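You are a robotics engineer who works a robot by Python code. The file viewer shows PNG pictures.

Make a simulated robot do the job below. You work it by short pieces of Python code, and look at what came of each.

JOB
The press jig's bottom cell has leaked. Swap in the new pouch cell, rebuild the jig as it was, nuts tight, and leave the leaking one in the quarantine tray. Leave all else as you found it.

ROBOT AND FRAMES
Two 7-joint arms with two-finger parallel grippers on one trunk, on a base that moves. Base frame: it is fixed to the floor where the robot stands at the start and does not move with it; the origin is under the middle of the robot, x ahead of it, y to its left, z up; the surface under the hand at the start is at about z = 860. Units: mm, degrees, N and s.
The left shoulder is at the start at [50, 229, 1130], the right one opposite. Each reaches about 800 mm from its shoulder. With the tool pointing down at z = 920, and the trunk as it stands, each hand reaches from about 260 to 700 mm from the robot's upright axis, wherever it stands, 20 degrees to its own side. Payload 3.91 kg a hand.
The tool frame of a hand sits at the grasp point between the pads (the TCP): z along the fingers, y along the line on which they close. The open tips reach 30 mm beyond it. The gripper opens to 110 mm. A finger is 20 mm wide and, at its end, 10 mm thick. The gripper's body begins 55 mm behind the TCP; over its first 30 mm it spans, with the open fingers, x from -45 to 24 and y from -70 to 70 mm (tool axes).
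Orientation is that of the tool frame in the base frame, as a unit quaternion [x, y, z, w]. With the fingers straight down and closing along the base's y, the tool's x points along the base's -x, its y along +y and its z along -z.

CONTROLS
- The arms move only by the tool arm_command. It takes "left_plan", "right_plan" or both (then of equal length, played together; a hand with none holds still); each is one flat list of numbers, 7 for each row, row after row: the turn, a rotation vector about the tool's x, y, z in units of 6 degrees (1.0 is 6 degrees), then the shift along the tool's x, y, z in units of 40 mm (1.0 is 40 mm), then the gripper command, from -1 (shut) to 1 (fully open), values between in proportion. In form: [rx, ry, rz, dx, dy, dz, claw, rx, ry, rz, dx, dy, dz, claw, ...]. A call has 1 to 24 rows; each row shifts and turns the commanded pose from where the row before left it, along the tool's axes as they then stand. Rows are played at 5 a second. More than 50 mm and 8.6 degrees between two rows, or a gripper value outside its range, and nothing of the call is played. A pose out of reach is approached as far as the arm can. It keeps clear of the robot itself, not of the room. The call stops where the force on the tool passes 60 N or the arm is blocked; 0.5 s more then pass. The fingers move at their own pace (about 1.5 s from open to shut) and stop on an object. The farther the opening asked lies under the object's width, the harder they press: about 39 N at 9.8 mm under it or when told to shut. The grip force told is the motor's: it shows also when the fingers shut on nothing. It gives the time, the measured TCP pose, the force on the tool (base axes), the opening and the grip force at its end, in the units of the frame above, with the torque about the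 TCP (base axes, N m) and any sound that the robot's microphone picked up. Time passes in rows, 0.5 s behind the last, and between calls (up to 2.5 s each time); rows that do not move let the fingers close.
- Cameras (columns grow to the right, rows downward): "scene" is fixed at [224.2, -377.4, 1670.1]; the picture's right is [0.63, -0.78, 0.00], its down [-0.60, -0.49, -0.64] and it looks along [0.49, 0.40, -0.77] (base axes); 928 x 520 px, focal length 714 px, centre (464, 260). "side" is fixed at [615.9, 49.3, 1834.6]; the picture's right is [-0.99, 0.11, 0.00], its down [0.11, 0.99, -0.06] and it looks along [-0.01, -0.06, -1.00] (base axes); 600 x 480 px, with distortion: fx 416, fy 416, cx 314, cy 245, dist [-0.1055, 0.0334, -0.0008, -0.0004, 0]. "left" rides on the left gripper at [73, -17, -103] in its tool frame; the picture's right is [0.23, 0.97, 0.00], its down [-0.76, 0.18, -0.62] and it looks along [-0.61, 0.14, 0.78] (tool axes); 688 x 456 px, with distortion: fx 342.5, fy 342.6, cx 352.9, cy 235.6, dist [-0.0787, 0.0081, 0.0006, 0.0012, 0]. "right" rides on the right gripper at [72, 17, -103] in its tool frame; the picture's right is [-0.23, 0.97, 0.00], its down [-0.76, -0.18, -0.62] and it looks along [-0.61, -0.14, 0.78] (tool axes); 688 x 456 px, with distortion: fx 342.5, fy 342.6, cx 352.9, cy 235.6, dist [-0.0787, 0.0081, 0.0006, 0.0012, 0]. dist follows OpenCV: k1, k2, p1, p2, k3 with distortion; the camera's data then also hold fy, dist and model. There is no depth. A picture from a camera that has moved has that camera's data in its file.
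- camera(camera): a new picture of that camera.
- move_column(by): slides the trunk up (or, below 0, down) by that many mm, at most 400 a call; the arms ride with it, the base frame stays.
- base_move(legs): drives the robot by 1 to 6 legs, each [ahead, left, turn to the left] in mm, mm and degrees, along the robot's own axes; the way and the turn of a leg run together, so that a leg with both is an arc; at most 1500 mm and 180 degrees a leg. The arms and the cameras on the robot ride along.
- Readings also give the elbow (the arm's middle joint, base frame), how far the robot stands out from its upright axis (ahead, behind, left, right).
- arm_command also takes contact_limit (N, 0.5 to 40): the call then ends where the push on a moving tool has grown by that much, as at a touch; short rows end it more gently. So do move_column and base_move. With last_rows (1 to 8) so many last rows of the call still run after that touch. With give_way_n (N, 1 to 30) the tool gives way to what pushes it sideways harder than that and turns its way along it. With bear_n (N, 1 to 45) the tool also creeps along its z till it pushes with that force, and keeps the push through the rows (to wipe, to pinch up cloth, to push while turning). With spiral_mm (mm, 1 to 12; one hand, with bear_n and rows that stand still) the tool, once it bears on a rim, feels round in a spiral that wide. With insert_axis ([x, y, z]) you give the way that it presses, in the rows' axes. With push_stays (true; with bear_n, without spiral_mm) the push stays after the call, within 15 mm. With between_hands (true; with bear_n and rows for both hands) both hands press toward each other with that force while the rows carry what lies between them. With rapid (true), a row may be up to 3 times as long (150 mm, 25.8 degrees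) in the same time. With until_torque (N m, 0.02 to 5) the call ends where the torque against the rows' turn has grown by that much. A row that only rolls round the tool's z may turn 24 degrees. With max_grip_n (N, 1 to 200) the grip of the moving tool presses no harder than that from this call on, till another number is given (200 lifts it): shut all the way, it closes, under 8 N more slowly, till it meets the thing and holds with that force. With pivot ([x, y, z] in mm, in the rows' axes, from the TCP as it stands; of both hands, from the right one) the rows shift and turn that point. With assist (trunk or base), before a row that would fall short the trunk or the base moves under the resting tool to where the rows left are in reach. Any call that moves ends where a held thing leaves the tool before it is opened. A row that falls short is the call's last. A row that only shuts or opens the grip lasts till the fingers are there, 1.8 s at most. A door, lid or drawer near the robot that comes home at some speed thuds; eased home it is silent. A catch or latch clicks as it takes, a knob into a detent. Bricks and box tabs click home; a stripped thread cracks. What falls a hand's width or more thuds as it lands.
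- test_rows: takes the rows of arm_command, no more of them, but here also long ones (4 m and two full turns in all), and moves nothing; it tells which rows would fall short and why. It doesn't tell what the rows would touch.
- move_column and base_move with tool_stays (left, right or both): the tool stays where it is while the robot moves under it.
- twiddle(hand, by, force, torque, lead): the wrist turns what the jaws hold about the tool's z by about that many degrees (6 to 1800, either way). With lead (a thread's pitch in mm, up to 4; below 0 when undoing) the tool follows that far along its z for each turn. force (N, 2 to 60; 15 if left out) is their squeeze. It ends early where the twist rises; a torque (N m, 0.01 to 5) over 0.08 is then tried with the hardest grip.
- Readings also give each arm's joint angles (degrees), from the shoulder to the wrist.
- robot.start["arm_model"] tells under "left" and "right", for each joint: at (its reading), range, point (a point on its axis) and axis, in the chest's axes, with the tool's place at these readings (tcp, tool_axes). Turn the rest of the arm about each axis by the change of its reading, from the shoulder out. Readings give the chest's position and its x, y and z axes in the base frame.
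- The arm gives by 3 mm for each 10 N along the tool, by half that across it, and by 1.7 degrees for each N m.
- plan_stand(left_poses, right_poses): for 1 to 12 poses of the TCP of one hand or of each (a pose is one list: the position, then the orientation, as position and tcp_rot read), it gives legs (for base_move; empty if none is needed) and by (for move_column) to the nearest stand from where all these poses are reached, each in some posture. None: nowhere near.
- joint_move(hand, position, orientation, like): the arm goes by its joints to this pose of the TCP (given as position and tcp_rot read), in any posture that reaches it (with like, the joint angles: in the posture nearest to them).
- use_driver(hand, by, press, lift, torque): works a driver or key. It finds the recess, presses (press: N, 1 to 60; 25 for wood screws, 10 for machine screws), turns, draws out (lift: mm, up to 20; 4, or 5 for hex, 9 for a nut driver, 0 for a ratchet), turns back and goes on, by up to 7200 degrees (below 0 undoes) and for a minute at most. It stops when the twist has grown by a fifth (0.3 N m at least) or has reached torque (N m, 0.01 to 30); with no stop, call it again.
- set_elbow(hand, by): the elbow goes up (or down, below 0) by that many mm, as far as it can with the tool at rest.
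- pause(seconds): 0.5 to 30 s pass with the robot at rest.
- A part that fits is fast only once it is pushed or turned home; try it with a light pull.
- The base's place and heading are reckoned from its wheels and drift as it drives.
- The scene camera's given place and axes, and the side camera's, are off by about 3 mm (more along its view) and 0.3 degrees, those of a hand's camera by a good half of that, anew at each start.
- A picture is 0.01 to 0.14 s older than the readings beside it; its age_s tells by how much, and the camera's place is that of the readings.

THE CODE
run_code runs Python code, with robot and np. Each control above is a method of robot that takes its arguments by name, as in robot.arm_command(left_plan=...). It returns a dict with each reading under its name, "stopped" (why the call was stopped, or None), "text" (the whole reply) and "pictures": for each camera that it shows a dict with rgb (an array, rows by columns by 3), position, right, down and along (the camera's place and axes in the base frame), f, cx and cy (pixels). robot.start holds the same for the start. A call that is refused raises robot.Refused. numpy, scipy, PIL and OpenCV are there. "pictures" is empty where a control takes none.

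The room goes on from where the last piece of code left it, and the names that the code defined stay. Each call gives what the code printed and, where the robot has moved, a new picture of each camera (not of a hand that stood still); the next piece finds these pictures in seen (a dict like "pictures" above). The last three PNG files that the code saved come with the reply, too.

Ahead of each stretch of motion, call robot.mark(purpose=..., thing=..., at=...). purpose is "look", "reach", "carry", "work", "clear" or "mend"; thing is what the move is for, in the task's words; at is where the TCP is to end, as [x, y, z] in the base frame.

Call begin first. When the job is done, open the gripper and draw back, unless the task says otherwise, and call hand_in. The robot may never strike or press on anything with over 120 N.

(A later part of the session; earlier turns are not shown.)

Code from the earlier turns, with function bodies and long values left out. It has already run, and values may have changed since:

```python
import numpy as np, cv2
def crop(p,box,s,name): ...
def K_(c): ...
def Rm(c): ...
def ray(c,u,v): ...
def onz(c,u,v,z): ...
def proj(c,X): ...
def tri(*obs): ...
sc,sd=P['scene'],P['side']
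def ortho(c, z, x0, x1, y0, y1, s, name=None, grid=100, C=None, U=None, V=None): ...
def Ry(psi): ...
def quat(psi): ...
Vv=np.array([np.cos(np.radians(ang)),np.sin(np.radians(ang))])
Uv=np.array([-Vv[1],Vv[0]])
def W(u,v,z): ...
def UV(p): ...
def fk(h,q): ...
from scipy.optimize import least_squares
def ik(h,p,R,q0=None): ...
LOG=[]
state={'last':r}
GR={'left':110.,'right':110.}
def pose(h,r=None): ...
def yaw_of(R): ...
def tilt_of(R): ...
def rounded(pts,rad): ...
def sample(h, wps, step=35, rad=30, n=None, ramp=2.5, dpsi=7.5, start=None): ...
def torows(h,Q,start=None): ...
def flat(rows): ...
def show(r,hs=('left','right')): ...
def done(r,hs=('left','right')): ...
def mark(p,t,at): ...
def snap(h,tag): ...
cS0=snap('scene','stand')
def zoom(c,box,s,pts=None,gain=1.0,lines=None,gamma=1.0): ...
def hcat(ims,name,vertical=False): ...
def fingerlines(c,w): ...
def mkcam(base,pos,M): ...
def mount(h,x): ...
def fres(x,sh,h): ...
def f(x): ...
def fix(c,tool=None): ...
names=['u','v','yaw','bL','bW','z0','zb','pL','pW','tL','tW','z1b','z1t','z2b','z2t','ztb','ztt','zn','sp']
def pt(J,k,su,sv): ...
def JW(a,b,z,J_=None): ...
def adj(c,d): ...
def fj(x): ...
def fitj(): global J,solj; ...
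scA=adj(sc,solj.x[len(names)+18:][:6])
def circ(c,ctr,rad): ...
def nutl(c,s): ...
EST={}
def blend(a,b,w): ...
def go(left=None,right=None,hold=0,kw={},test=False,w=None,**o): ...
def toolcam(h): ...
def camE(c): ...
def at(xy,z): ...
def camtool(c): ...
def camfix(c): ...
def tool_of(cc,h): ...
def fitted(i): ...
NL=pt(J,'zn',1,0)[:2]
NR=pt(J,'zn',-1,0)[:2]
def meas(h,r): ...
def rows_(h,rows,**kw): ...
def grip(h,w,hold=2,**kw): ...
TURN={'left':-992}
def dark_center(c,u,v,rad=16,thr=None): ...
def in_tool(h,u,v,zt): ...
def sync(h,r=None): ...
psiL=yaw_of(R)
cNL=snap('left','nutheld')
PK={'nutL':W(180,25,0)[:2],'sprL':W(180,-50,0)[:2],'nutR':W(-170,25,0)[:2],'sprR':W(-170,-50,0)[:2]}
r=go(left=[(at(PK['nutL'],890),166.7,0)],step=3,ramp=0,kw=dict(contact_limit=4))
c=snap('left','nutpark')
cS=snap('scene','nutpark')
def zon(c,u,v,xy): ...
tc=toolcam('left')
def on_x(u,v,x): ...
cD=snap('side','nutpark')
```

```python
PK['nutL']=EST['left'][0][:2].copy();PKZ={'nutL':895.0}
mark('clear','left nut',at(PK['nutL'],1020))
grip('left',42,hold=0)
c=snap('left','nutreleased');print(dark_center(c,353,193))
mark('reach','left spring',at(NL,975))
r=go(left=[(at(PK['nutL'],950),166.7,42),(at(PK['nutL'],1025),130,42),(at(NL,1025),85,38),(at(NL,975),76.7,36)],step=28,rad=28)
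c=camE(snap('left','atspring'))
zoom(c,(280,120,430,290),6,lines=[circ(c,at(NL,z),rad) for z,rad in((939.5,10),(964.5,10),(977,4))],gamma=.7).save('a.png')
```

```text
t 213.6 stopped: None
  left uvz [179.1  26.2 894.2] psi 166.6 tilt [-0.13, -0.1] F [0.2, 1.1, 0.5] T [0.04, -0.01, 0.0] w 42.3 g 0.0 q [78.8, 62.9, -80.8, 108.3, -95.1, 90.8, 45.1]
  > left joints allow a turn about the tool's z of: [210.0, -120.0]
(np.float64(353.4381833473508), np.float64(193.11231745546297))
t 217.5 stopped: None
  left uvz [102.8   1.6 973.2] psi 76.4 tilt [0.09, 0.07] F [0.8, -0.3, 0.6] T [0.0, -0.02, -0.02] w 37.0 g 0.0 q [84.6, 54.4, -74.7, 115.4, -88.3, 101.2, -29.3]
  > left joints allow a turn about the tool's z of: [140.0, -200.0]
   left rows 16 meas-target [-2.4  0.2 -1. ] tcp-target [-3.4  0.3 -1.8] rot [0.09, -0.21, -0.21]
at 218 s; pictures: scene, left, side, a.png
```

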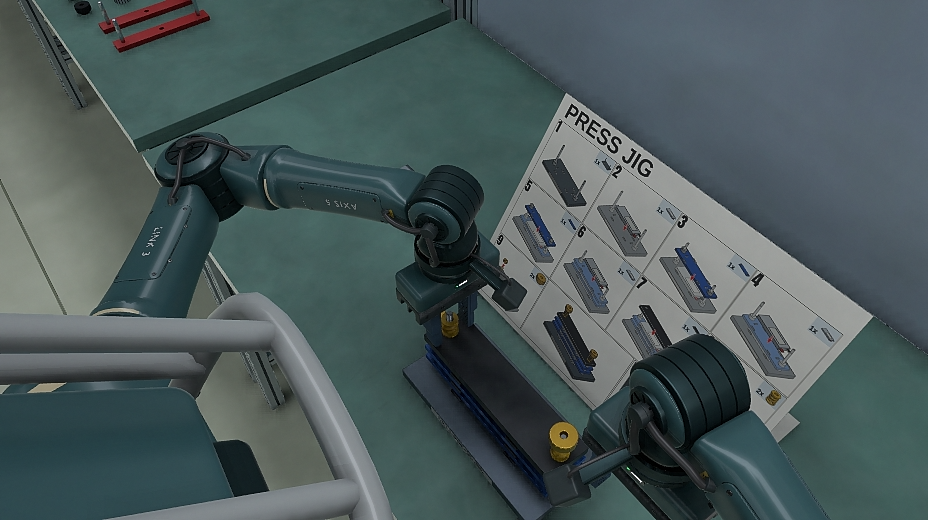

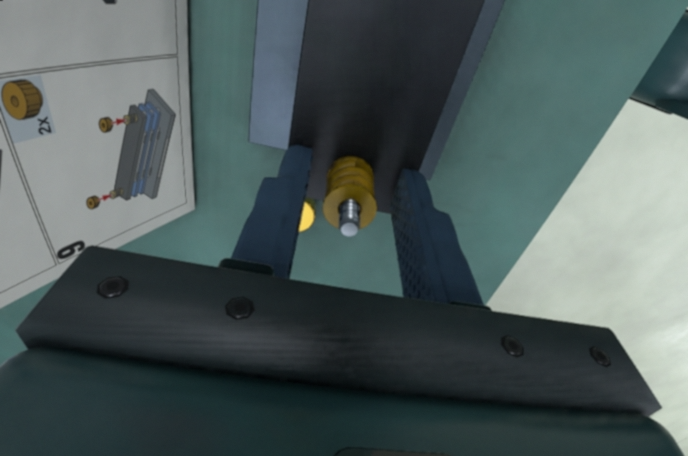

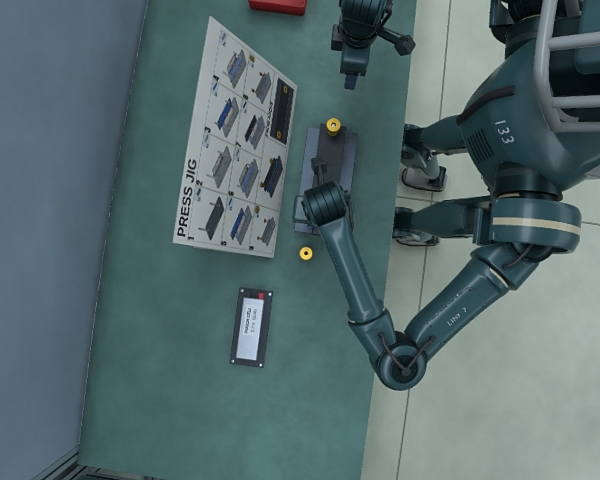

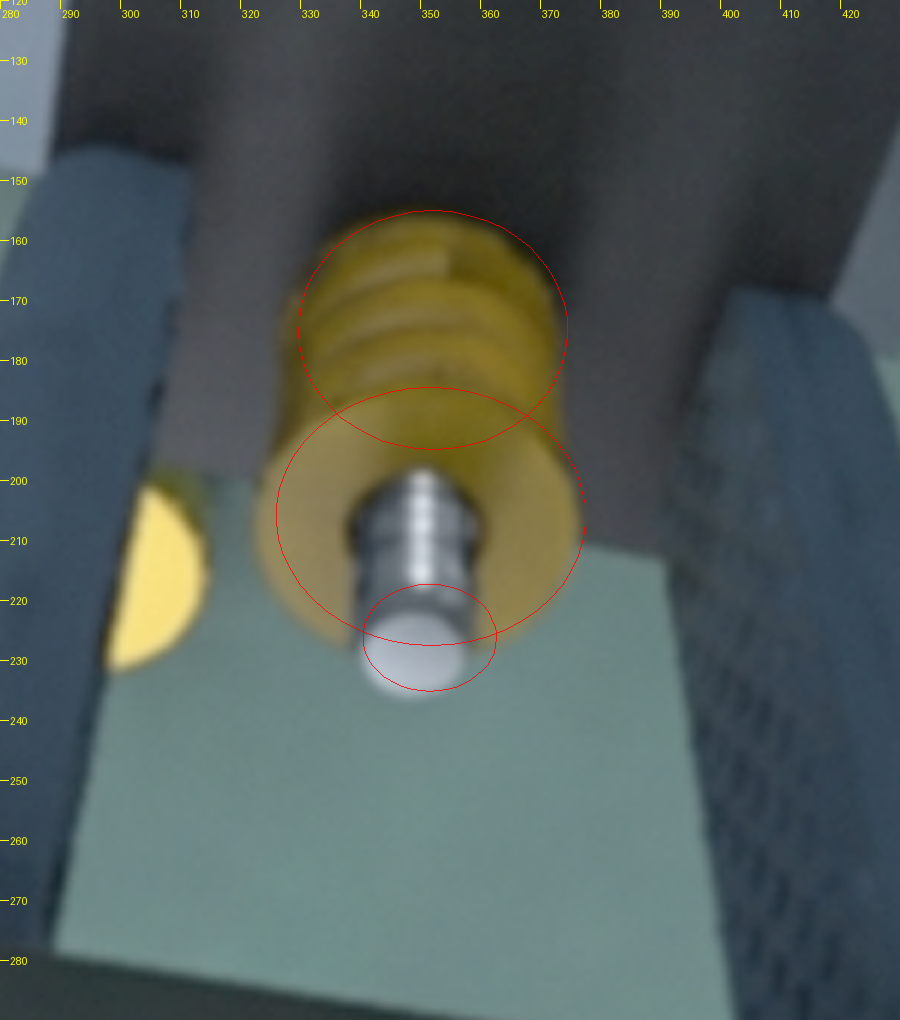

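```python
def fitcirc(c,ctr0,rad0,z=None,pol=0,n=60,span=3.0,arc=(0,360),ch=None):
    # edge points of a horizontal circle, found along its normals; gives centre (xy at z), radius
    g=c['rgb'].astype(np.float32);g=g.mean(2) if ch is None else g@np.float32(ch)
    ctr=np.array(ctr0,float);rad=rad0
    for it in range(3):
        E=[]
        for t in np.radians(np.linspace(arc[0],arc[1],n,endpoint=False)):
            rs=rad+np.linspace(-span,span,41)/(it+1);d=np.array([np.cos(t),np.sin(t),0])
            uv=proj(c,ctr+rs[:,None]*d).astype('f');pr=cv2.remap(g,uv[None,:,0],uv[None,:,1],cv2.INTER_CUBIC)[0]
            gr=np.convolve(np.gradient(pr),np.ones(5)/5,'same');gr=np.abs(gr) if pol==0 else pol*gr
            k=np.argmax(gr);E.append(np.r_[(ctr+rs[k]*d)[:2],max(gr[k],0)])
        E=np.array(E);w=np.minimum(1,E[:,2]/np.median(E[:,2]))
        s=least_squares(lambda x:w*(np.hypot(E[:,0]-x[0],E[:,1]-x[1])-x[2]),[ctr[0],ctr[1],rad],loss='soft_l1',f_scale=.15).x
        ctr[:2]=s[:2];rad=s[2]
    return ctr,rad
m=meas('left',r);cm=fix(LOG[-1],m)
a,ra=fitcirc(cm,onz(cm,348.5,229.2,977),3.2,span=1,pol=-1);b,rb=fitcirc(cm,onz(cm,349.2,207,964.5),10.3,span=1.5,ch=[1,0,-1],pol=-1)
print(UV(m[0]),UV(a),ra,UV(b),rb)
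EST['left']=(m[0]+at(NL,0)-at(b,0),m[1]);print(UV(EST['left'][0]))
go(left=[(at(NL,974.5),76.7,27)],step=1.2,ramp=0)
r=grip('left',0,max_grip_n=12);print(r['left_mean force'])
cSL=snap('left','springheld')
mark('carry','left spring',at(PK['sprL'],895))
r=go(left=[(at(NL,1022),76.7,0)],step=8,ramp=1.5,kw=dict(contact_limit=12))
if not r['stopped']:
    cSL2=snap('left','springup')
    hcat([zoom(x,(290,110,420,260),5,gamma=.7) for x in (cSL,cSL2)],'a.png')
```

```text
[103.9   1.5 974. ] [106.8   2.1 977. ] 3.051230445469549 [106.2   2.3 964.5] 10.553412503974476
[103.9   0.5 974. ]
t 218.4 stopped: None
  left uvz [107.3   0.8 973.2] psi 76.9 tilt [-0.18, -0.14] F [0.7, -0.5, 0.4] T [0.03, 0.0, 0.0] w 26.8 g 0.1 q [84.5, 55.0, -74.5, 115.1, -88.0, 101.0, -29.8]
  > left joints allow a turn about the tool's z of: [140.0, -200.0]
   left rows 3 meas-target [ 1.9 -0.4 -0.8] tcp-target [ 1.1 -0.6 -1.3] rot [-0.26, 0.18, 0.09]
t 219.8 stopped: None
  left uvz [107.3   0.7 973.3] psi 76.9 tilt [-0.18, -0.14] F [-0.6, 0.4, -0.1] T [-0.04, 0.02, 0.0] w 20.6 g 9.7 q [84.5, 55.0, -74.5, 115.1, -88.0, 101.0, -29.8]
  > left joints allow a turn about the tool's z of: [140.0, -200.0]
[0.07, -0.17, 0.24]
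t 222.5 stopped: None
  left uvz [ 107.1    1.1 1024.2] psi 76.8 tilt [0.23, -0.11] F [-0.3, 0.2, -0.4] T [-0.03, -0.02, 0.02] w 20.6 g 9.7 q [91.9, 54.0, -75.1, 113.4, -82.5, 104.5, -29.3]
  > left joints allow a turn about the tool's z of: [140.0, -200.0]
   left rows 7 meas-target [0.8 0.3 2.1] tcp-target [ 0.9 -0.2  2.2] rot [0.04, -0.24, 0.09]
at 222 s; pictures: scene, left, side, a.png
```

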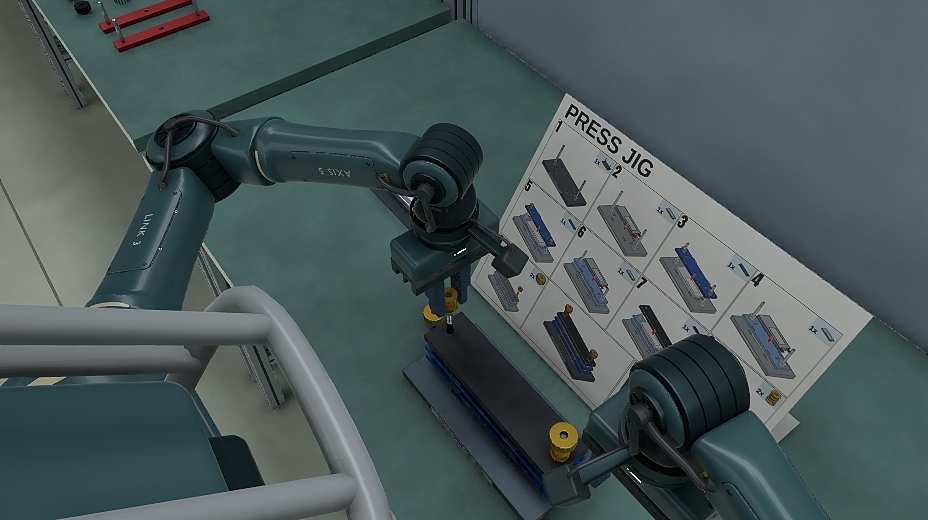

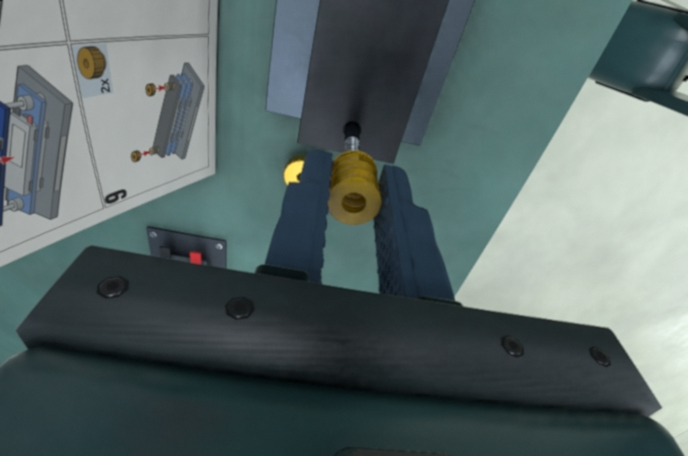

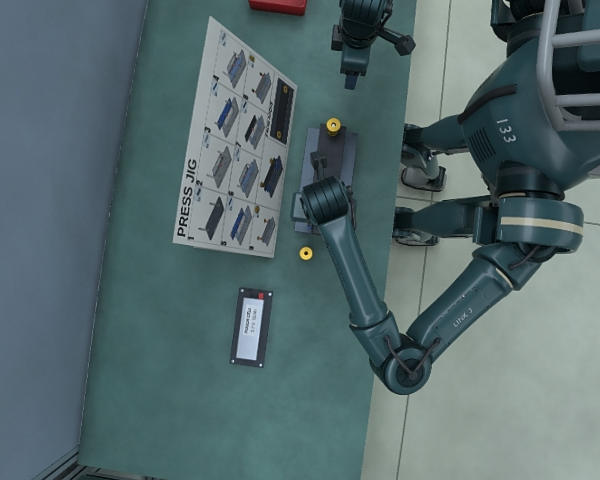

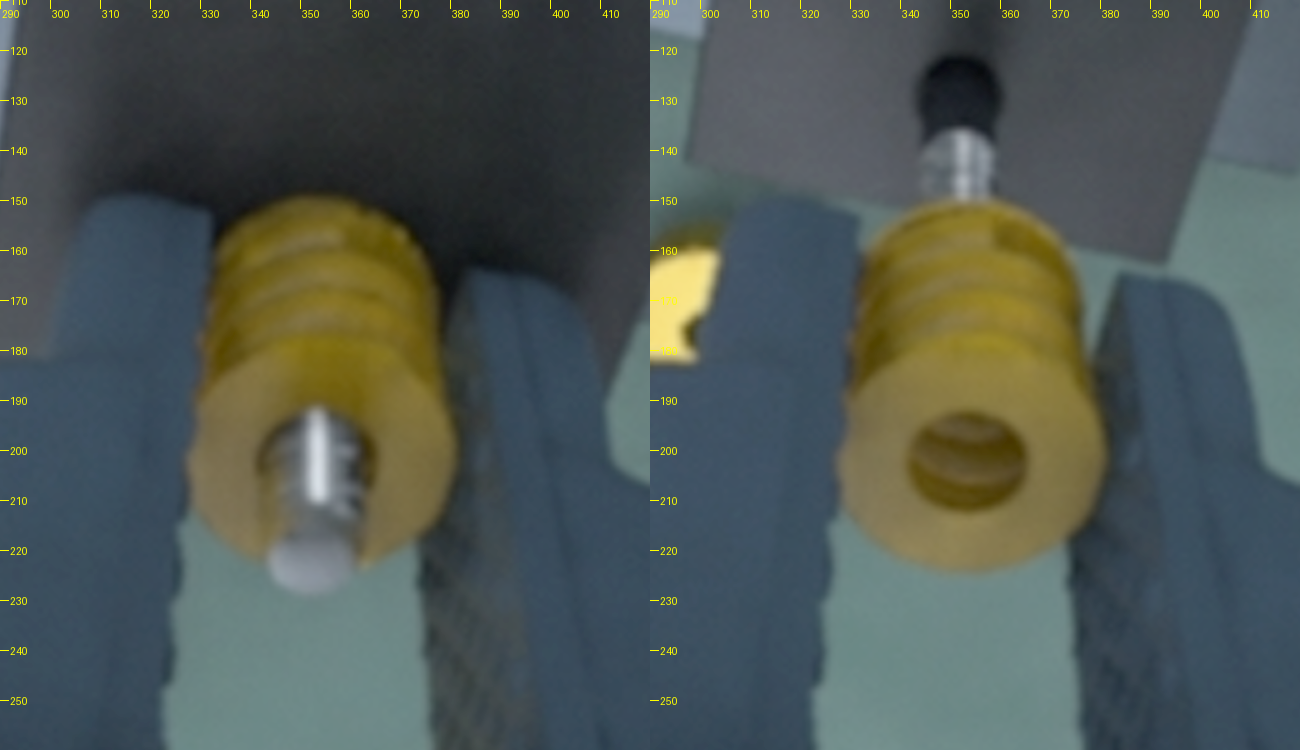

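```python
PK['sprL']=W(200,-70,0)[:2]
mark('carry','left spring',at(PK['sprL'],894))
r=go(left=[(at(PK['sprL'],1022),76.7,0),(at(PK['sprL'],904),76.7,0)],step=28,rad=40,w=.3)
r=go(left=[(at(PK['sprL'],888),76.7,0)],step=2.5,ramp=0,kw=dict(contact_limit=3),w=0)
m=meas('left',r);print(UV(m[0]));EST['left']=(at(EST['left'][0],m[0][2]),EST['left'][1])
```

```text
t 224.8 stopped: None
  left uvz [200.2 -68.1 902. ] psi 76.8 tilt [0.16, -0.02] F [0.1, -0.7, -0.1] T [0.01, 0.01, 0.01] w 20.6 g 9.3 q [74.3, 79.6, -80.1, 128.1, -95.7, 87.4, -41.4]
  > left joints allow a turn about the tool's z of: [130.0, -210.0]
   left rows 10 meas-target [ 0.7  1.3 -2.4] tcp-target [ 0.2  1.9 -2. ] rot [0.09, -0.24, 0.19]
t 226.6 stopped: stopped in row 6 (left hand): the force on the tool changed by as much as was asked; the commanded pose now lies on the row's line, as far along as the tool got
  left uvz [199.  -70.1 893.2] psi 76.8 tilt [0.32, -0.04] F [0.0, 0.0, 0.8] T [0.0, 0.01, 0.02] w 20.6 g 9.9 q [73.3, 79.5, -80.5, 128.1, -96.8, 86.3, -41.1]
  > left joints allow a turn about the tool's z of: [130.0, -210.0]
  > stopped in row 6 (left hand): the force on the tool changed by as much as was asked; the commanded pose now lies on the row's line, as far along as the tool got
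   left rows 7 meas-target [-0.1  0.1  5.5] tcp-target [-1.  -0.1  5.2] rot [0.05, -0.19, 0.08]
[199.9 -69.9 893.5]
at 227 s; pictures: scene, left, side
```

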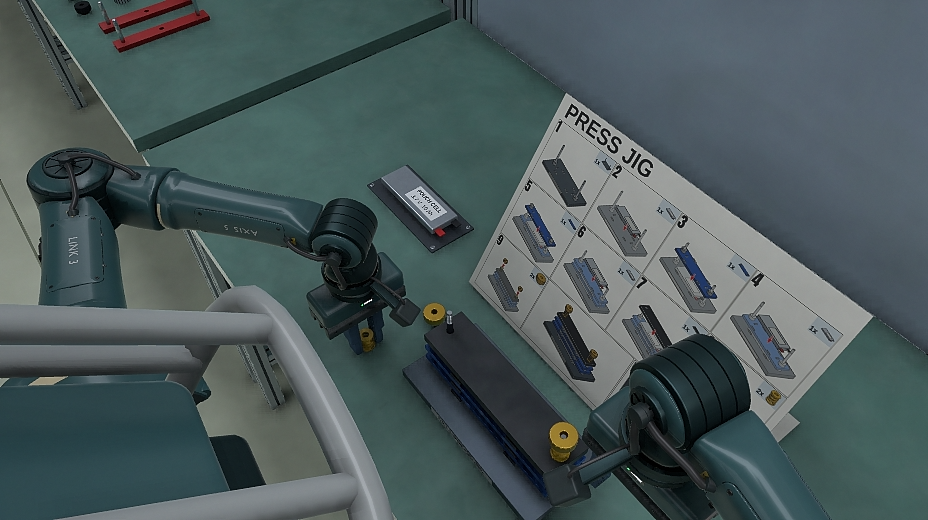

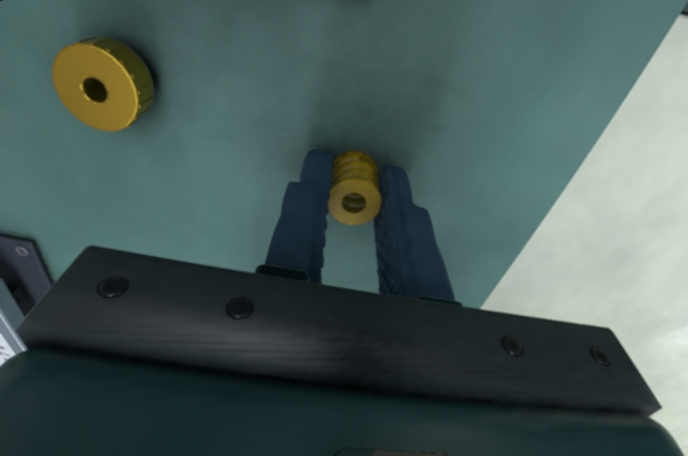

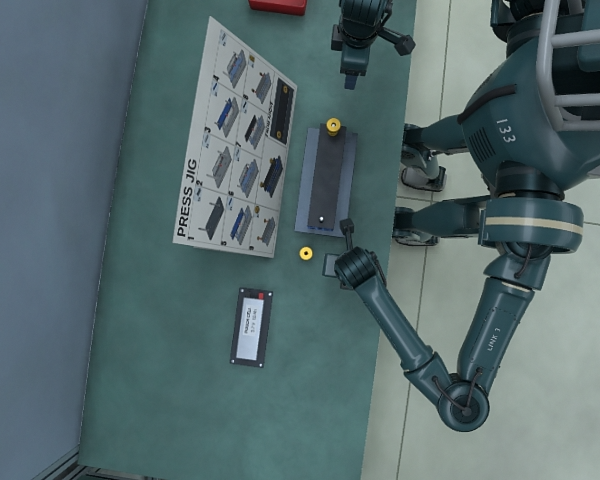

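```python
PKZ['sprL']=894.0;PK['sprL']=m[0][:2].copy()
mark('clear','left spring',W(200,-50,1040))
grip('left',34,hold=0)
c=snap('left','sprreleased');print(dark_center(c,353.5,202,14))
sync('right')
mark('reach','right nut',at(NR,999.5))
r=go(left=[(at(PK['sprL'],950),76.7,34),(W(200,-50,1040),76.7,76)],right=[(at(NR,1050),-75,50),(at(NR,1000.5),-103.3,44)],step=25,rad=25,w=.3)
c=snap('right','atnut');m=meas('right',r);cm=fix(c,m)
u,v=dark_center(c,*proj(cm,at(NR,982.6))[0]);print(u,v,UV(m[0]),UV(onz(cm,u,v,982.6)),UV(at(NR,0)))
zoom(cm,(280,100,430,250),6,lines=[circ(cm,at(NR,J['zn']),15),circ(cm,at(NR,J['zn']),4.3)],gamma=.7).save('a.png')
```

```text
t 227.1 stopped: None
  left uvz [199.  -70.1 893.2] psi 76.8 tilt [0.32, -0.04] F [-0.4, -0.7, -1.1] T [0.01, -0.03, 0.03] w 34.6 g 0.0 q [73.3, 79.5, -80.6, 128.1, -96.8, 86.3, -41.1]
  > left joints allow a turn about the tool's z of: [130.0, -210.0]
(np.float64(353.49277456647394), np.float64(202.85256754940178))
t 230.6 stopped: None
  left uvz [ 198.6  -51.3 1040.7] psi 76.8 tilt [-0.36, -0.28] F [0.2, -0.4, -0.2] T [0.01, 0.01, 0.02] w 75.9 g 0.1 q [88.5, 73.0, -66.2, 120.5, -78.3, 109.3, -40.4]
  right uvz [ -94.     3.2 1002.2] psi -103.4 tilt [0.16, -0.02] F [-0.5, 0.5, 0.3] T [0.0, -0.03, 0.03] w 43.6 g 0.0 q [103.1, 11.2, -92.8, 94.0, -77.3, 88.9, -7.7]
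  > left joints allow a turn about the tool's z of: [130.0, -210.0]
  > right joints allow a turn about the tool's z of: [220.0, -160.0]
   left rows 14 meas-target [-0.6 -0.8  1.2] tcp-target [-1.4 -1.3  0.7] rot [-0.23, 0.2, -0.05]
   right rows 14 meas-target [0.1 0.8 0.5] tcp-target [0.7 1.2 1.7] rot [-0.02, -0.07, -0.19]
353.3031869642039 189.58196453111705 [ -94.7    2.8 1001. ] [-93.9   1.8 982.6] [-94.8   2.1   0. ]
at 231 s; pictures: scene, right, left, side, a.png
```

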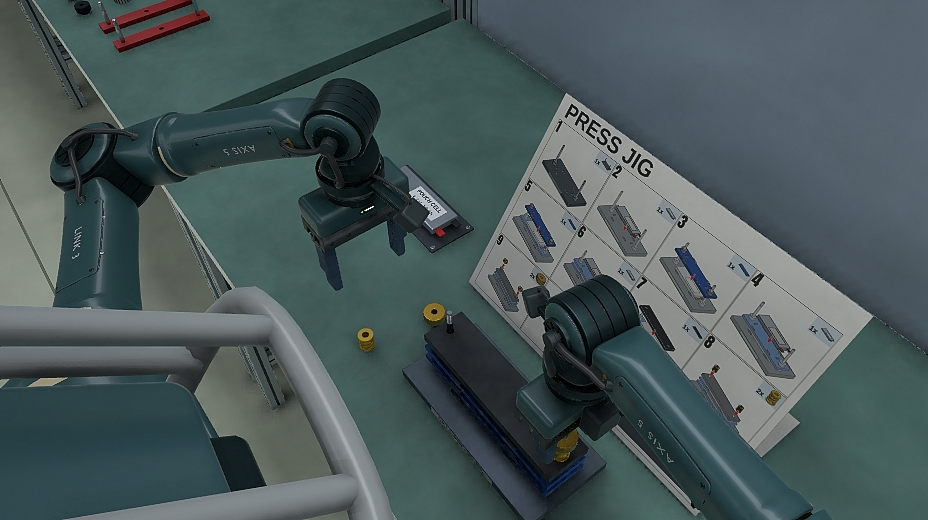

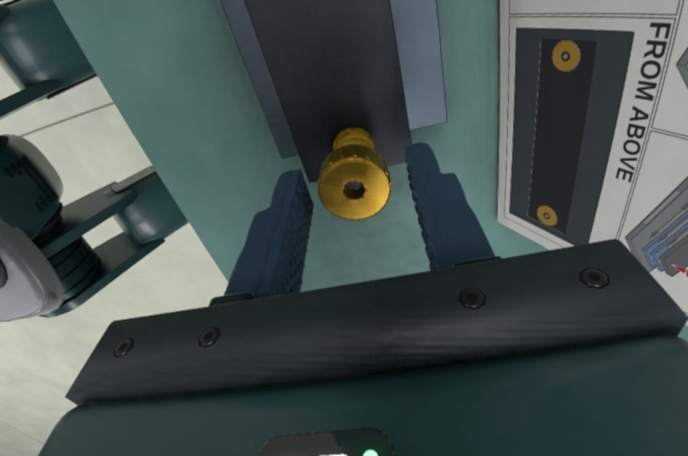

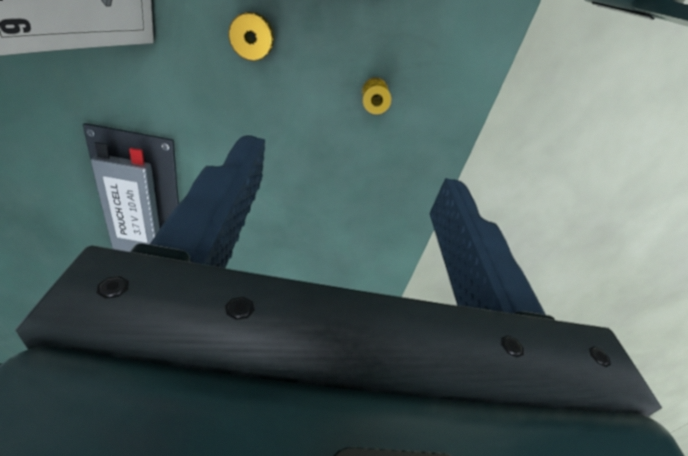

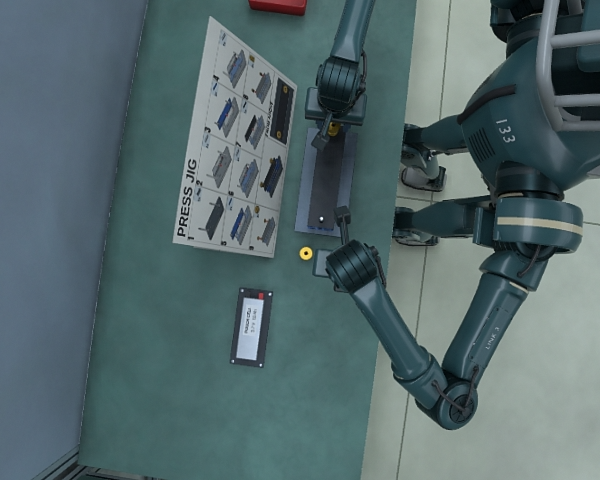

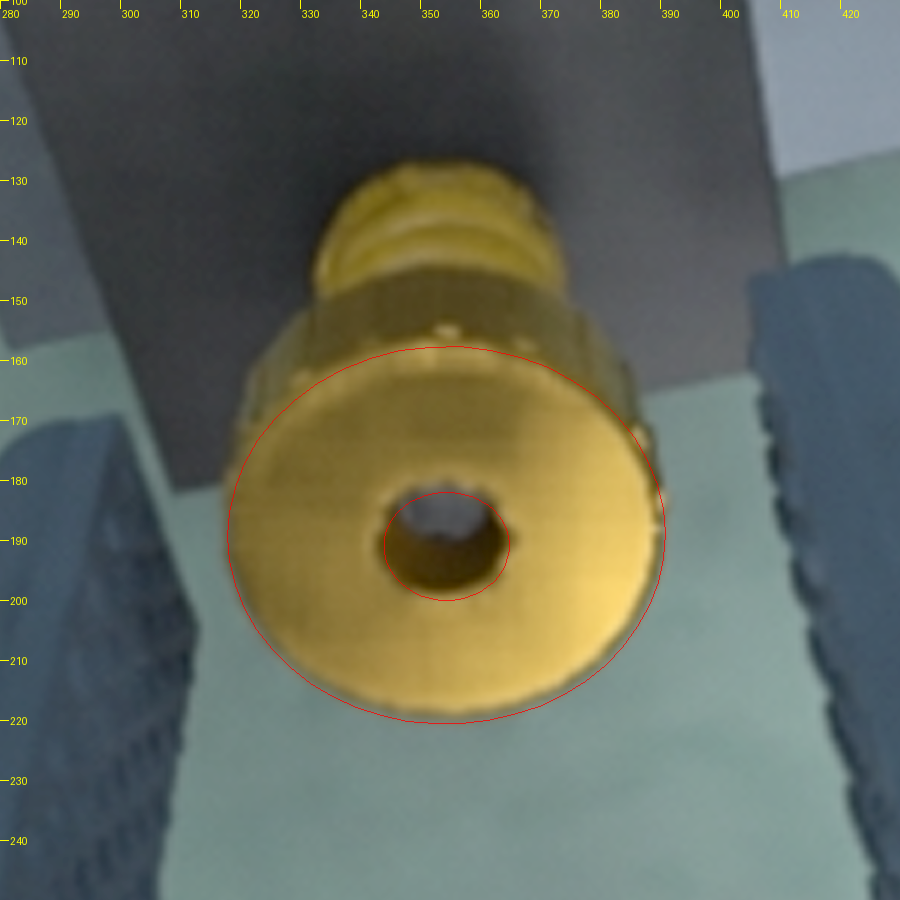

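```python
def rel(h,du,dv,dz,R=None):
    R=EST[h][1] if R is None else R
    return list(R.T@np.r_[du*Uv+dv*Vv,dz]/40)
rows_('right',[[0,0,0]+rel('right',.3,-.6,-.8)+[36/55-1]]+[[0]*6+[-1]]*3)
GR['right']=0
mark('work','right nut',at(NR,1005))
r=rows_('right',[[0,0,-.25,0,0,0,-1]]*2+[[0]*6+[-1]]*1)
def roll(deg,lead,g,rate=20):
    n=int(np.ceil(abs(deg)/rate))+1;w=np.ones(n);w[0]=w[-1]=.5;w=w/w.sum()*deg
    return [[0,0,a/6,0,0,lead*a/360/40,g] for a in w]
r=rows_('right',roll(-120,1.25,-1,rate=15))
```

```text
t 231.7 stopped: None
  right uvz [-94.1   1.8 999. ] psi -103.4 tilt [0.09, 0.07] F [-2.6, 0.5, 0.4] T [0.04, 0.04, 0.01] w 28.9 g 39.2 q [103.0, 11.2, -92.9, 94.1, -77.3, 88.8, -7.7]
  > right joints allow a turn about the tool's z of: [220.0, -160.0]
t 232.4 stopped: None
  right uvz [-94.1   1.9 999. ] psi -100.7 tilt [0.0, 0.0] F [-3.0, 1.0, 0.5] T [-0.02, -0.03, -0.09] w 28.9 g 39.1 q [102.8, 11.3, -92.7, 94.1, -77.4, 89.0, -10.4]
  > right joints allow a turn about the tool's z of: [220.0, -160.0]
t 234.6 stopped: None
  right uvz [-93.5   3.4 999.9] psi 19.7 tilt [0.23, 0.04] F [3.1, 3.4, 0.3] T [0.14, -0.11, -0.02] w 28.9 g 38.7 q [97.6, 11.3, -86.6, 94.3, -82.5, 94.1, -129.6]
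  > right joints allow a turn about the tool's z of: [340.0, -40.0]
at 235 s; pictures: scene, right, side
```

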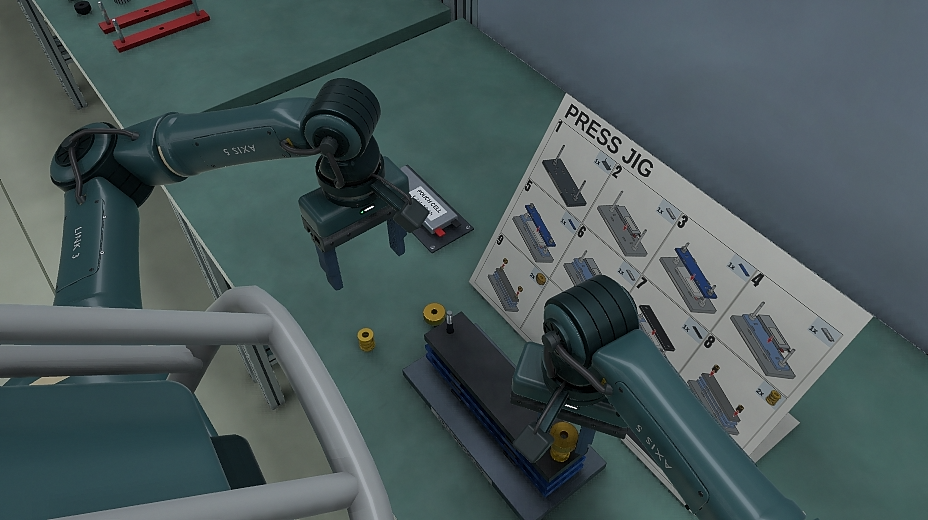

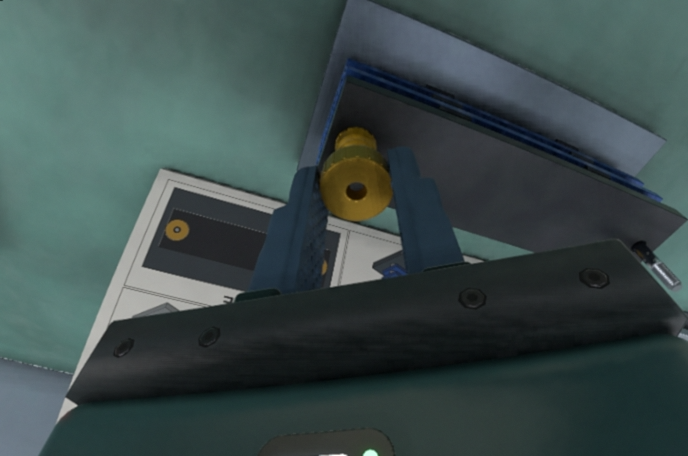

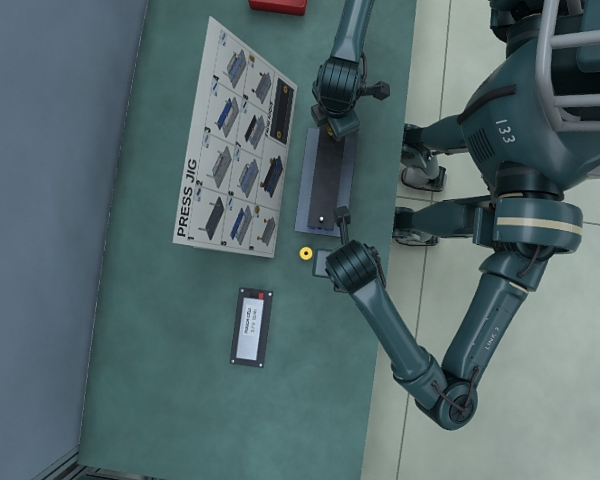

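```python
TURN['right']=-123
def nutz(xy,z0,tag):
    c=snap('scene',tag);u,v=proj(scA,at(xy,z0))[0];u,v=dark_center(c,u,v,7);return zon(scA,u,v,xy),c
def quiet(h,rows,**kw):
    r=robot.arm_command(**{h+'_plan':flat(rows)},**kw);state['last']=r;return r
def stroke(h,deg,lead,wopen=38,fmax=20,**kw):
    g=wopen/55-1
    r=quiet(h,[[0]*6+[g]]+roll(-deg,0,g,rate=23)+[[0]*6+[-1]],max_grip_n=fmax)
    if r['stopped']: return done(r,(h,))
    print('   regrip',UV(pose(h)[0]),r[h+'_force'],r[h+'_gripper_width'],r[h+'_grip_force'])
    r=quiet(h,roll(deg,lead,-1,rate=20),**kw);return done(r,(h,))
cs=[]
z,c=nutz(NR,983,'r0');print('nut z',z);cs.append(c)
for k in range(3):
    r=stroke('right',-240,1.25)
    if r['stopped']: break
    TURN['right']-=240
    z,c=nutz(NR,z+.8,'r');cs.append(c);print(TURN,'nut z',z)
    if np.linalg.norm(r['right_force'])>12: break
hcat([zoom(x,(540,410,590,470),7,gamma=.7) for x in [cS0]+cs],'a.png')
```

```text
nut z 980.4236774649605
   regrip [-93.8   1.2 999.3] [2.9, 1.9, -0.2] 29.2 18.3
t 242.1 stopped: None
  right uvz [ -93.7    2.4 1000.6] psi 19.8 tilt [0.21, 0.15] F [2.9, 0.7, -0.1] T [0.05, -0.04, -0.04] w 29.1 g 18.9 q [97.4, 11.1, -86.0, 94.1, -82.6, 94.7, -129.7]
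  > right joints allow a turn about the tool's z of: [340.0, -40.0]
{'left': -1626, 'right': -363} nut z 980.3131290931072
   regrip [ -94.6    0.8 1002.2] [1.1, 0.1, -0.2] 29.1 18.2
t 249.2 stopped: None
  right uvz [ -94.6    2.2 1003.6] psi 19.6 tilt [0.25, -0.07] F [2.4, 0.5, -0.3] T [0.05, -0.11, -0.04] w 29.1 g 17.9 q [96.8, 11.0, -85.6, 94.0, -83.1, 95.1, -129.5]
  > right joints allow a turn about the tool's z of: [340.0, -40.0]
{'left': -1626, 'right': -603} nut z 981.5984455475997
   regrip [ -93.6    2.7 1002.9] [3.0, 2.4, 0.4] 29.1 18.7
t 256.3 stopped: None
  right uvz [ -94.     1.6 1005.5] psi 19.6 tilt [-0.11, -0.02] F [0.3, -0.3, -0.5] T [0.0, 0.0, -0.05] w 29.1 g 19.0 q [97.1, 11.0, -85.7, 93.8, -82.5, 95.1, -129.7]
  > right joints allow a turn about the tool's z of: [340.0, -40.0]
{'left': -1626, 'right': -843} nut z 983.1816152565507
at 256 s; pictures: scene, right, side, a.png
```

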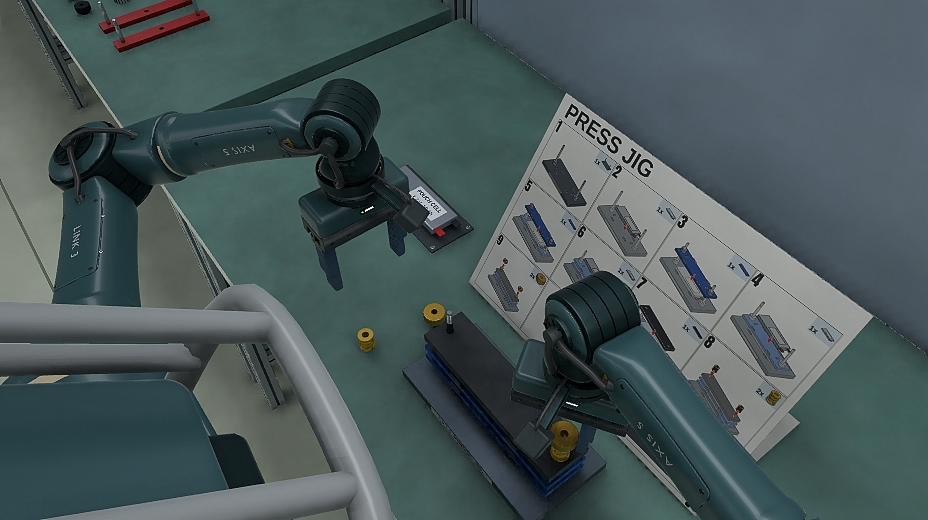

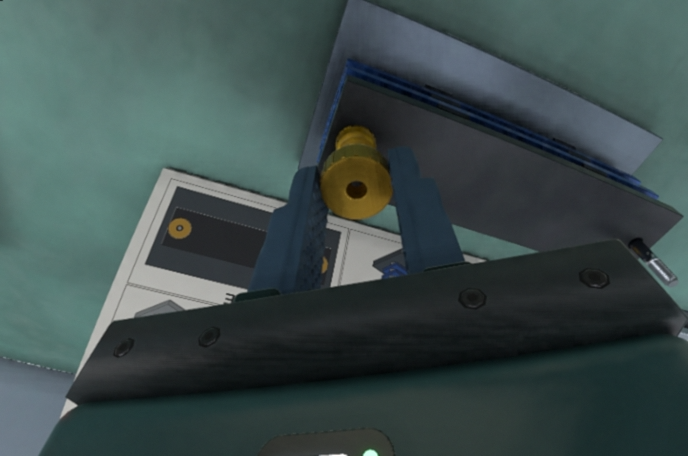

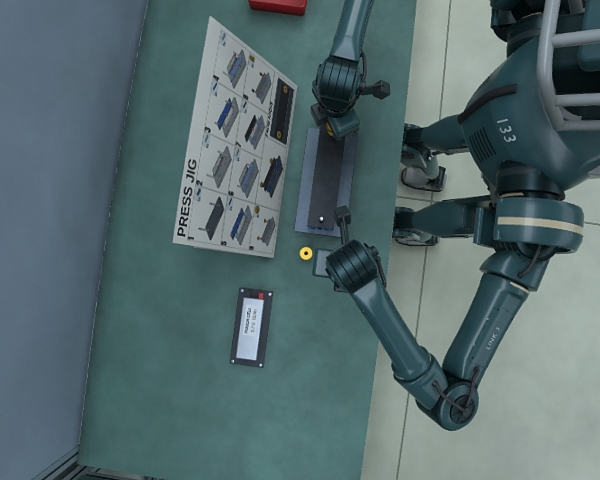

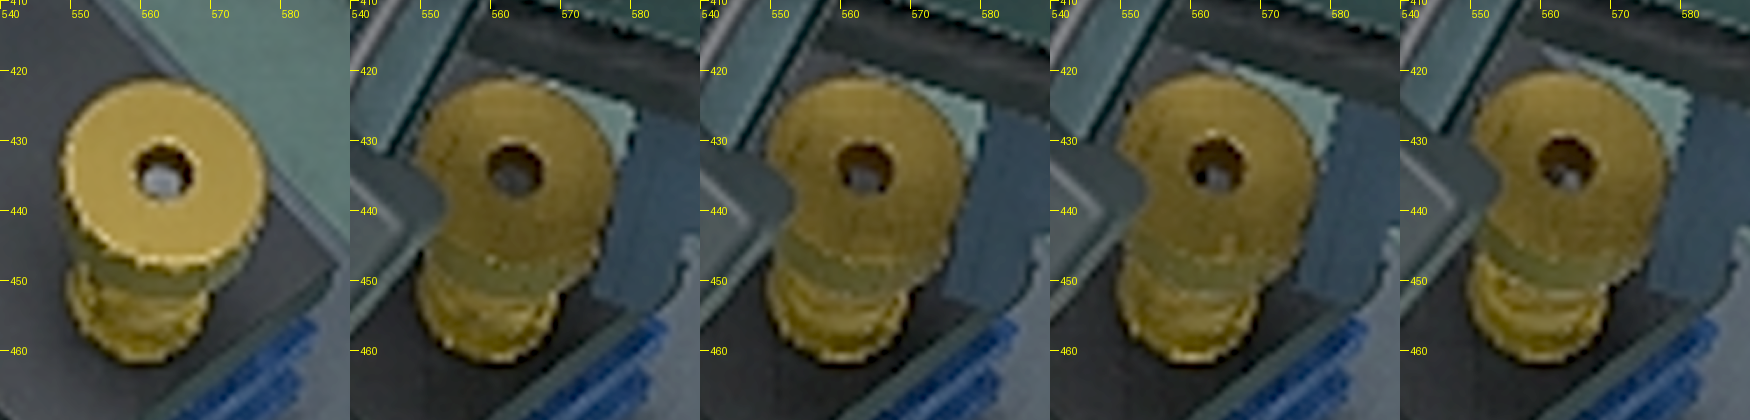

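```python
def stroke(h,deg,lead,wopen=38,fmax=20,dz=0,**kw):
    g=wopen/55-1;back=roll(-deg,0,g,rate=23)
    for b in back: b[5]=-dz/40/len(back)
    r=quiet(h,[[0]*6+[g]]+back+[[0]*6+[-1]],max_grip_n=fmax)
    if r['stopped']: return done(r,(h,))
    print('   regrip',UV(pose(h)[0]),r[h+'_force'],r[h+'_gripper_width'],r[h+'_grip_force'])
    r=quiet(h,roll(deg,lead,-1,rate=20),**kw);return done(r,(h,))
cs=[]
for k in range(3):
    dz=float(np.clip((1003.5+.7*k)-pose('right')[0][2],-2,0))
    r=stroke('right',-240,1.25,dz=dz)
    if r['stopped']: break
    TURN['right']-=240
    z,c=nutz(NR,z+.8,'r');cs.append(c);print(TURN,'nut z',z)
    if np.linalg.norm(r['right_force'])>12: break
hcat([zoom(x,(540,410,590,470),7,gamma=.7) for x in [cS0]+cs],'a.png')
cNR=snap('right','nutheld');print(dark_center(cNR,356,190));m=sync('right');print(UV(m[0]))
```

```text
regrip [ -95.     2.8 1001.2] [1.8, 1.6, 0.1] 29.1 17.3
t 263.2 stopped: None
  right uvz [ -93.9    1.8 1001.6] psi 19.3 tilt [-0.11, -0.02] F [-1.2, 1.2, -5.5] T [0.03, -0.02, -0.04] w 29.1 g 17.3 q [97.2, 10.9, -85.5, 93.9, -82.5, 95.5, -129.3]
  > right joints allow a turn about the tool's z of: [340.0, -40.0]
{'left': -1626, 'right': -1083} nut z 983.4890477811019
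   regrip [ -93.8    2.  1001.7] [0.0, 0.6, -0.7] 29.1 17.8
t 270.5 stopped: None
  right uvz [ -93.7    1.8 1002.5] psi 19.3 tilt [0.25, -0.07] F [1.1, -1.6, -0.9] T [0.03, -0.06, -0.03] w 28.8 g 18.0 q [96.9, 10.9, -85.1, 94.0, -83.0, 95.7, -129.2]
  > right joints allow a turn about the tool's z of: [340.0, -40.0]
{'left': -1626, 'right': -1323} nut z 983.1026123213393
   regrip [ -93.4    2.3 1003.9] [-0.4, 0.4, -0.6] 29.1 17.5
t 277.7 stopped: None
  right uvz [ -93.6    2.3 1004.4] psi 19.6 tilt [0.09, 0.13] F [0.6, 0.2, -1.1] T [-0.01, 0.03, -0.01] w 28.9 g 17.2 q [96.3, 11.0, -84.5, 94.0, -83.3, 96.1, -129.4]
  > right joints allow a turn about the tool's z of: [340.0, -40.0]
{'left': -1626, 'right': -1563} nut z 983.6848228085202
(np.float64(356.15025906735747), np.float64(191.34366078037434))
[ -94.3    2.1 1004.8]
at 278 s; pictures: scene, side, a.png
```

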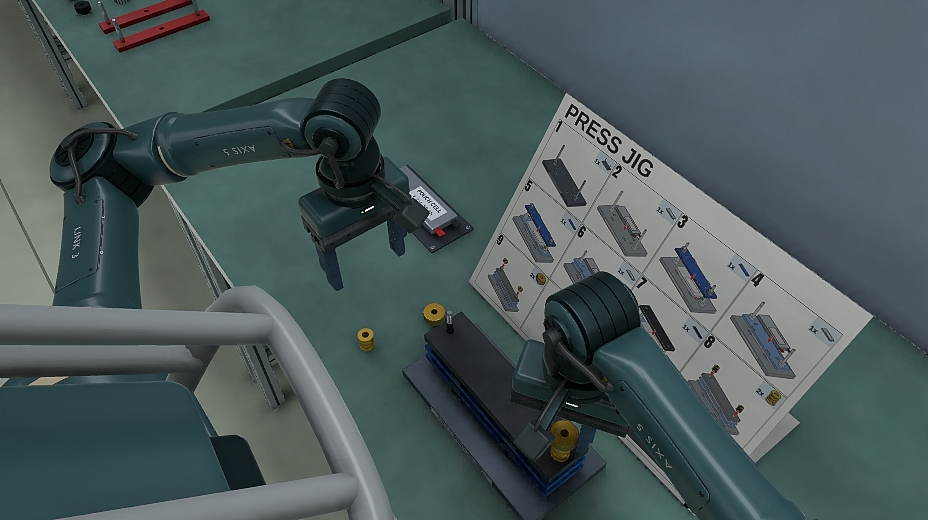

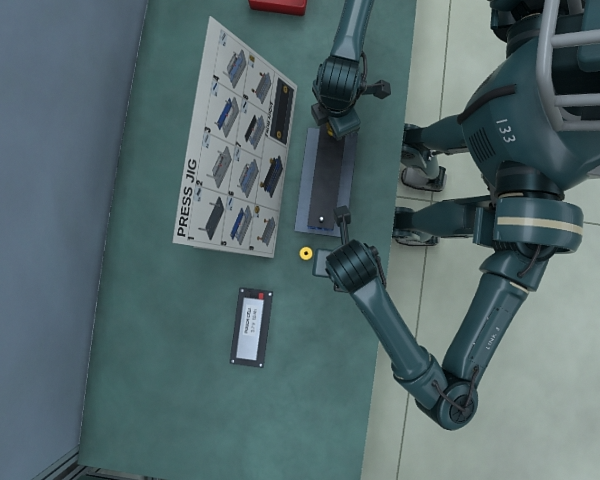

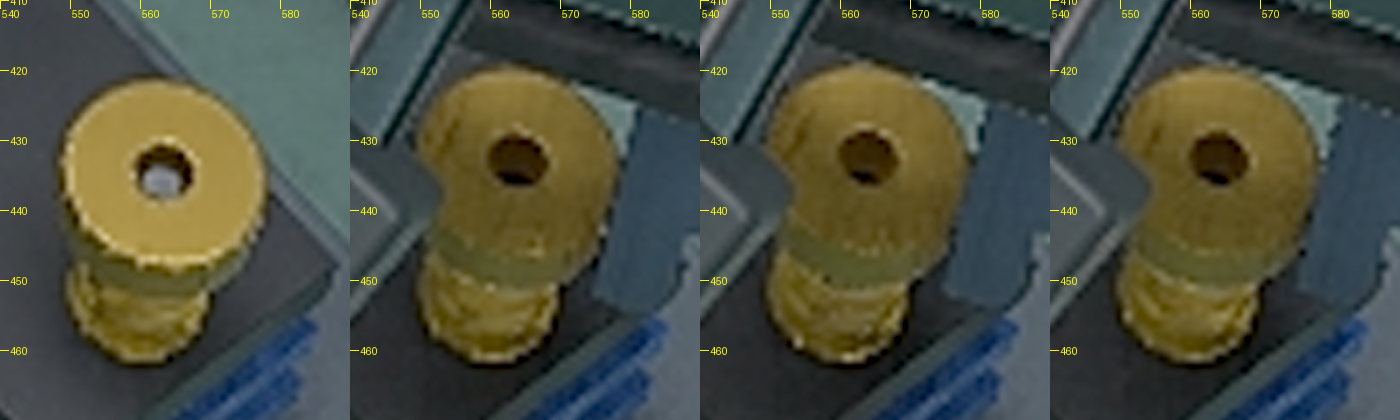

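```python
PK['nutR']=W(-190,25,0)[:2];PK['sprR']=W(-200,-70,0)[:2]
mark('carry','right nut',at(PK['nutR'],895))
r=go(right=[(at(NR,1028),19.5,0)],step=5,ramp=1.5,kw=dict(contact_limit=12),w=.3)
if not r['stopped']:
    c=snap('right','nutup');print(dark_center(c,356,191))
    r=go(right=[(at(PK['nutR'],1028),-5,0),(at(PK['nutR'],906),-13.3,0)],step=28,rad=35,w=.3)
    r=go(right=[(at(PK['nutR'],889),-13.3,0)],step=2.5,ramp=0,kw=dict(contact_limit=3),w=0)
    m=meas('right',r);print(UV(m[0]));EST['right']=(at(EST['right'][0],m[0][2]),EST['right'][1])
    c=snap('right','nutpark');print(dark_center(c,356,191))
```

```text
t 279.3 stopped: None
  right uvz [ -95.6    1.3 1027.5] psi 19.3 tilt [0.09, 0.13] F [-0.1, -0.4, -0.6] T [0.01, 0.01, -0.01] w 28.9 g 18.0 q [98.3, 11.0, -82.8, 93.4, -81.3, 98.1, -129.4]
  > right joints allow a turn about the tool's z of: [340.0, -40.0]
   right rows 6 meas-target [-0.7 -0.9 -1. ] tcp-target [-0.9 -0.8 -0.5] rot [0.1, -0.15, 0.0]
(np.float64(356.3201911589009), np.float64(189.6665173237754))
t 281.7 stopped: None
  right uvz [-189.7   25.7  906.1] psi -13.3 tilt [-0.17, -0.44] F [0.5, 0.1, -0.5] T [-0.03, 0.0, 0.01] w 28.9 g 17.7 q [88.1, 27.2, -92.7, 101.9, -92.4, 87.3, -105.3]
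  > right joints allow a turn about the tool's z of: [280.0, -60.0]
   right rows 10 meas-target [0.  0.7 0.4] tcp-target [0.3 0.7 0.1] rot [-0.38, 0.28, 0.02]
t 283.7 stopped: stopped in row 7 (right hand): the force on the tool changed by as much as was asked; the commanded pose now lies on the row's line, as far along as the tool got
  right uvz [-189.5   24.3  894.6] psi -13.3 tilt [0.23, -0.03] F [-0.4, -0.5, -0.1] T [0.01, 0.01, -0.04] w 28.9 g 17.6 q [86.9, 27.5, -93.3, 102.2, -93.8, 85.9, -105.2]
  > right joints allow a turn about the tool's z of: [280.0, -60.0]
  > stopped in row 7 (right hand): the force on the tool changed by as much as was asked; the commanded pose now lies on the row's line, as far along as the tool got
   right rows 7 meas-target [0.3 0.1 5.7] tcp-target [ 0.5 -0.7  5.6] rot [-0.14, -0.15, 0.01]
[-189.7   25.1  894.7]
(np.float64(356.0524445463402), np.float64(191.98429529431988))
at 284 s; pictures: scene, right, side
```

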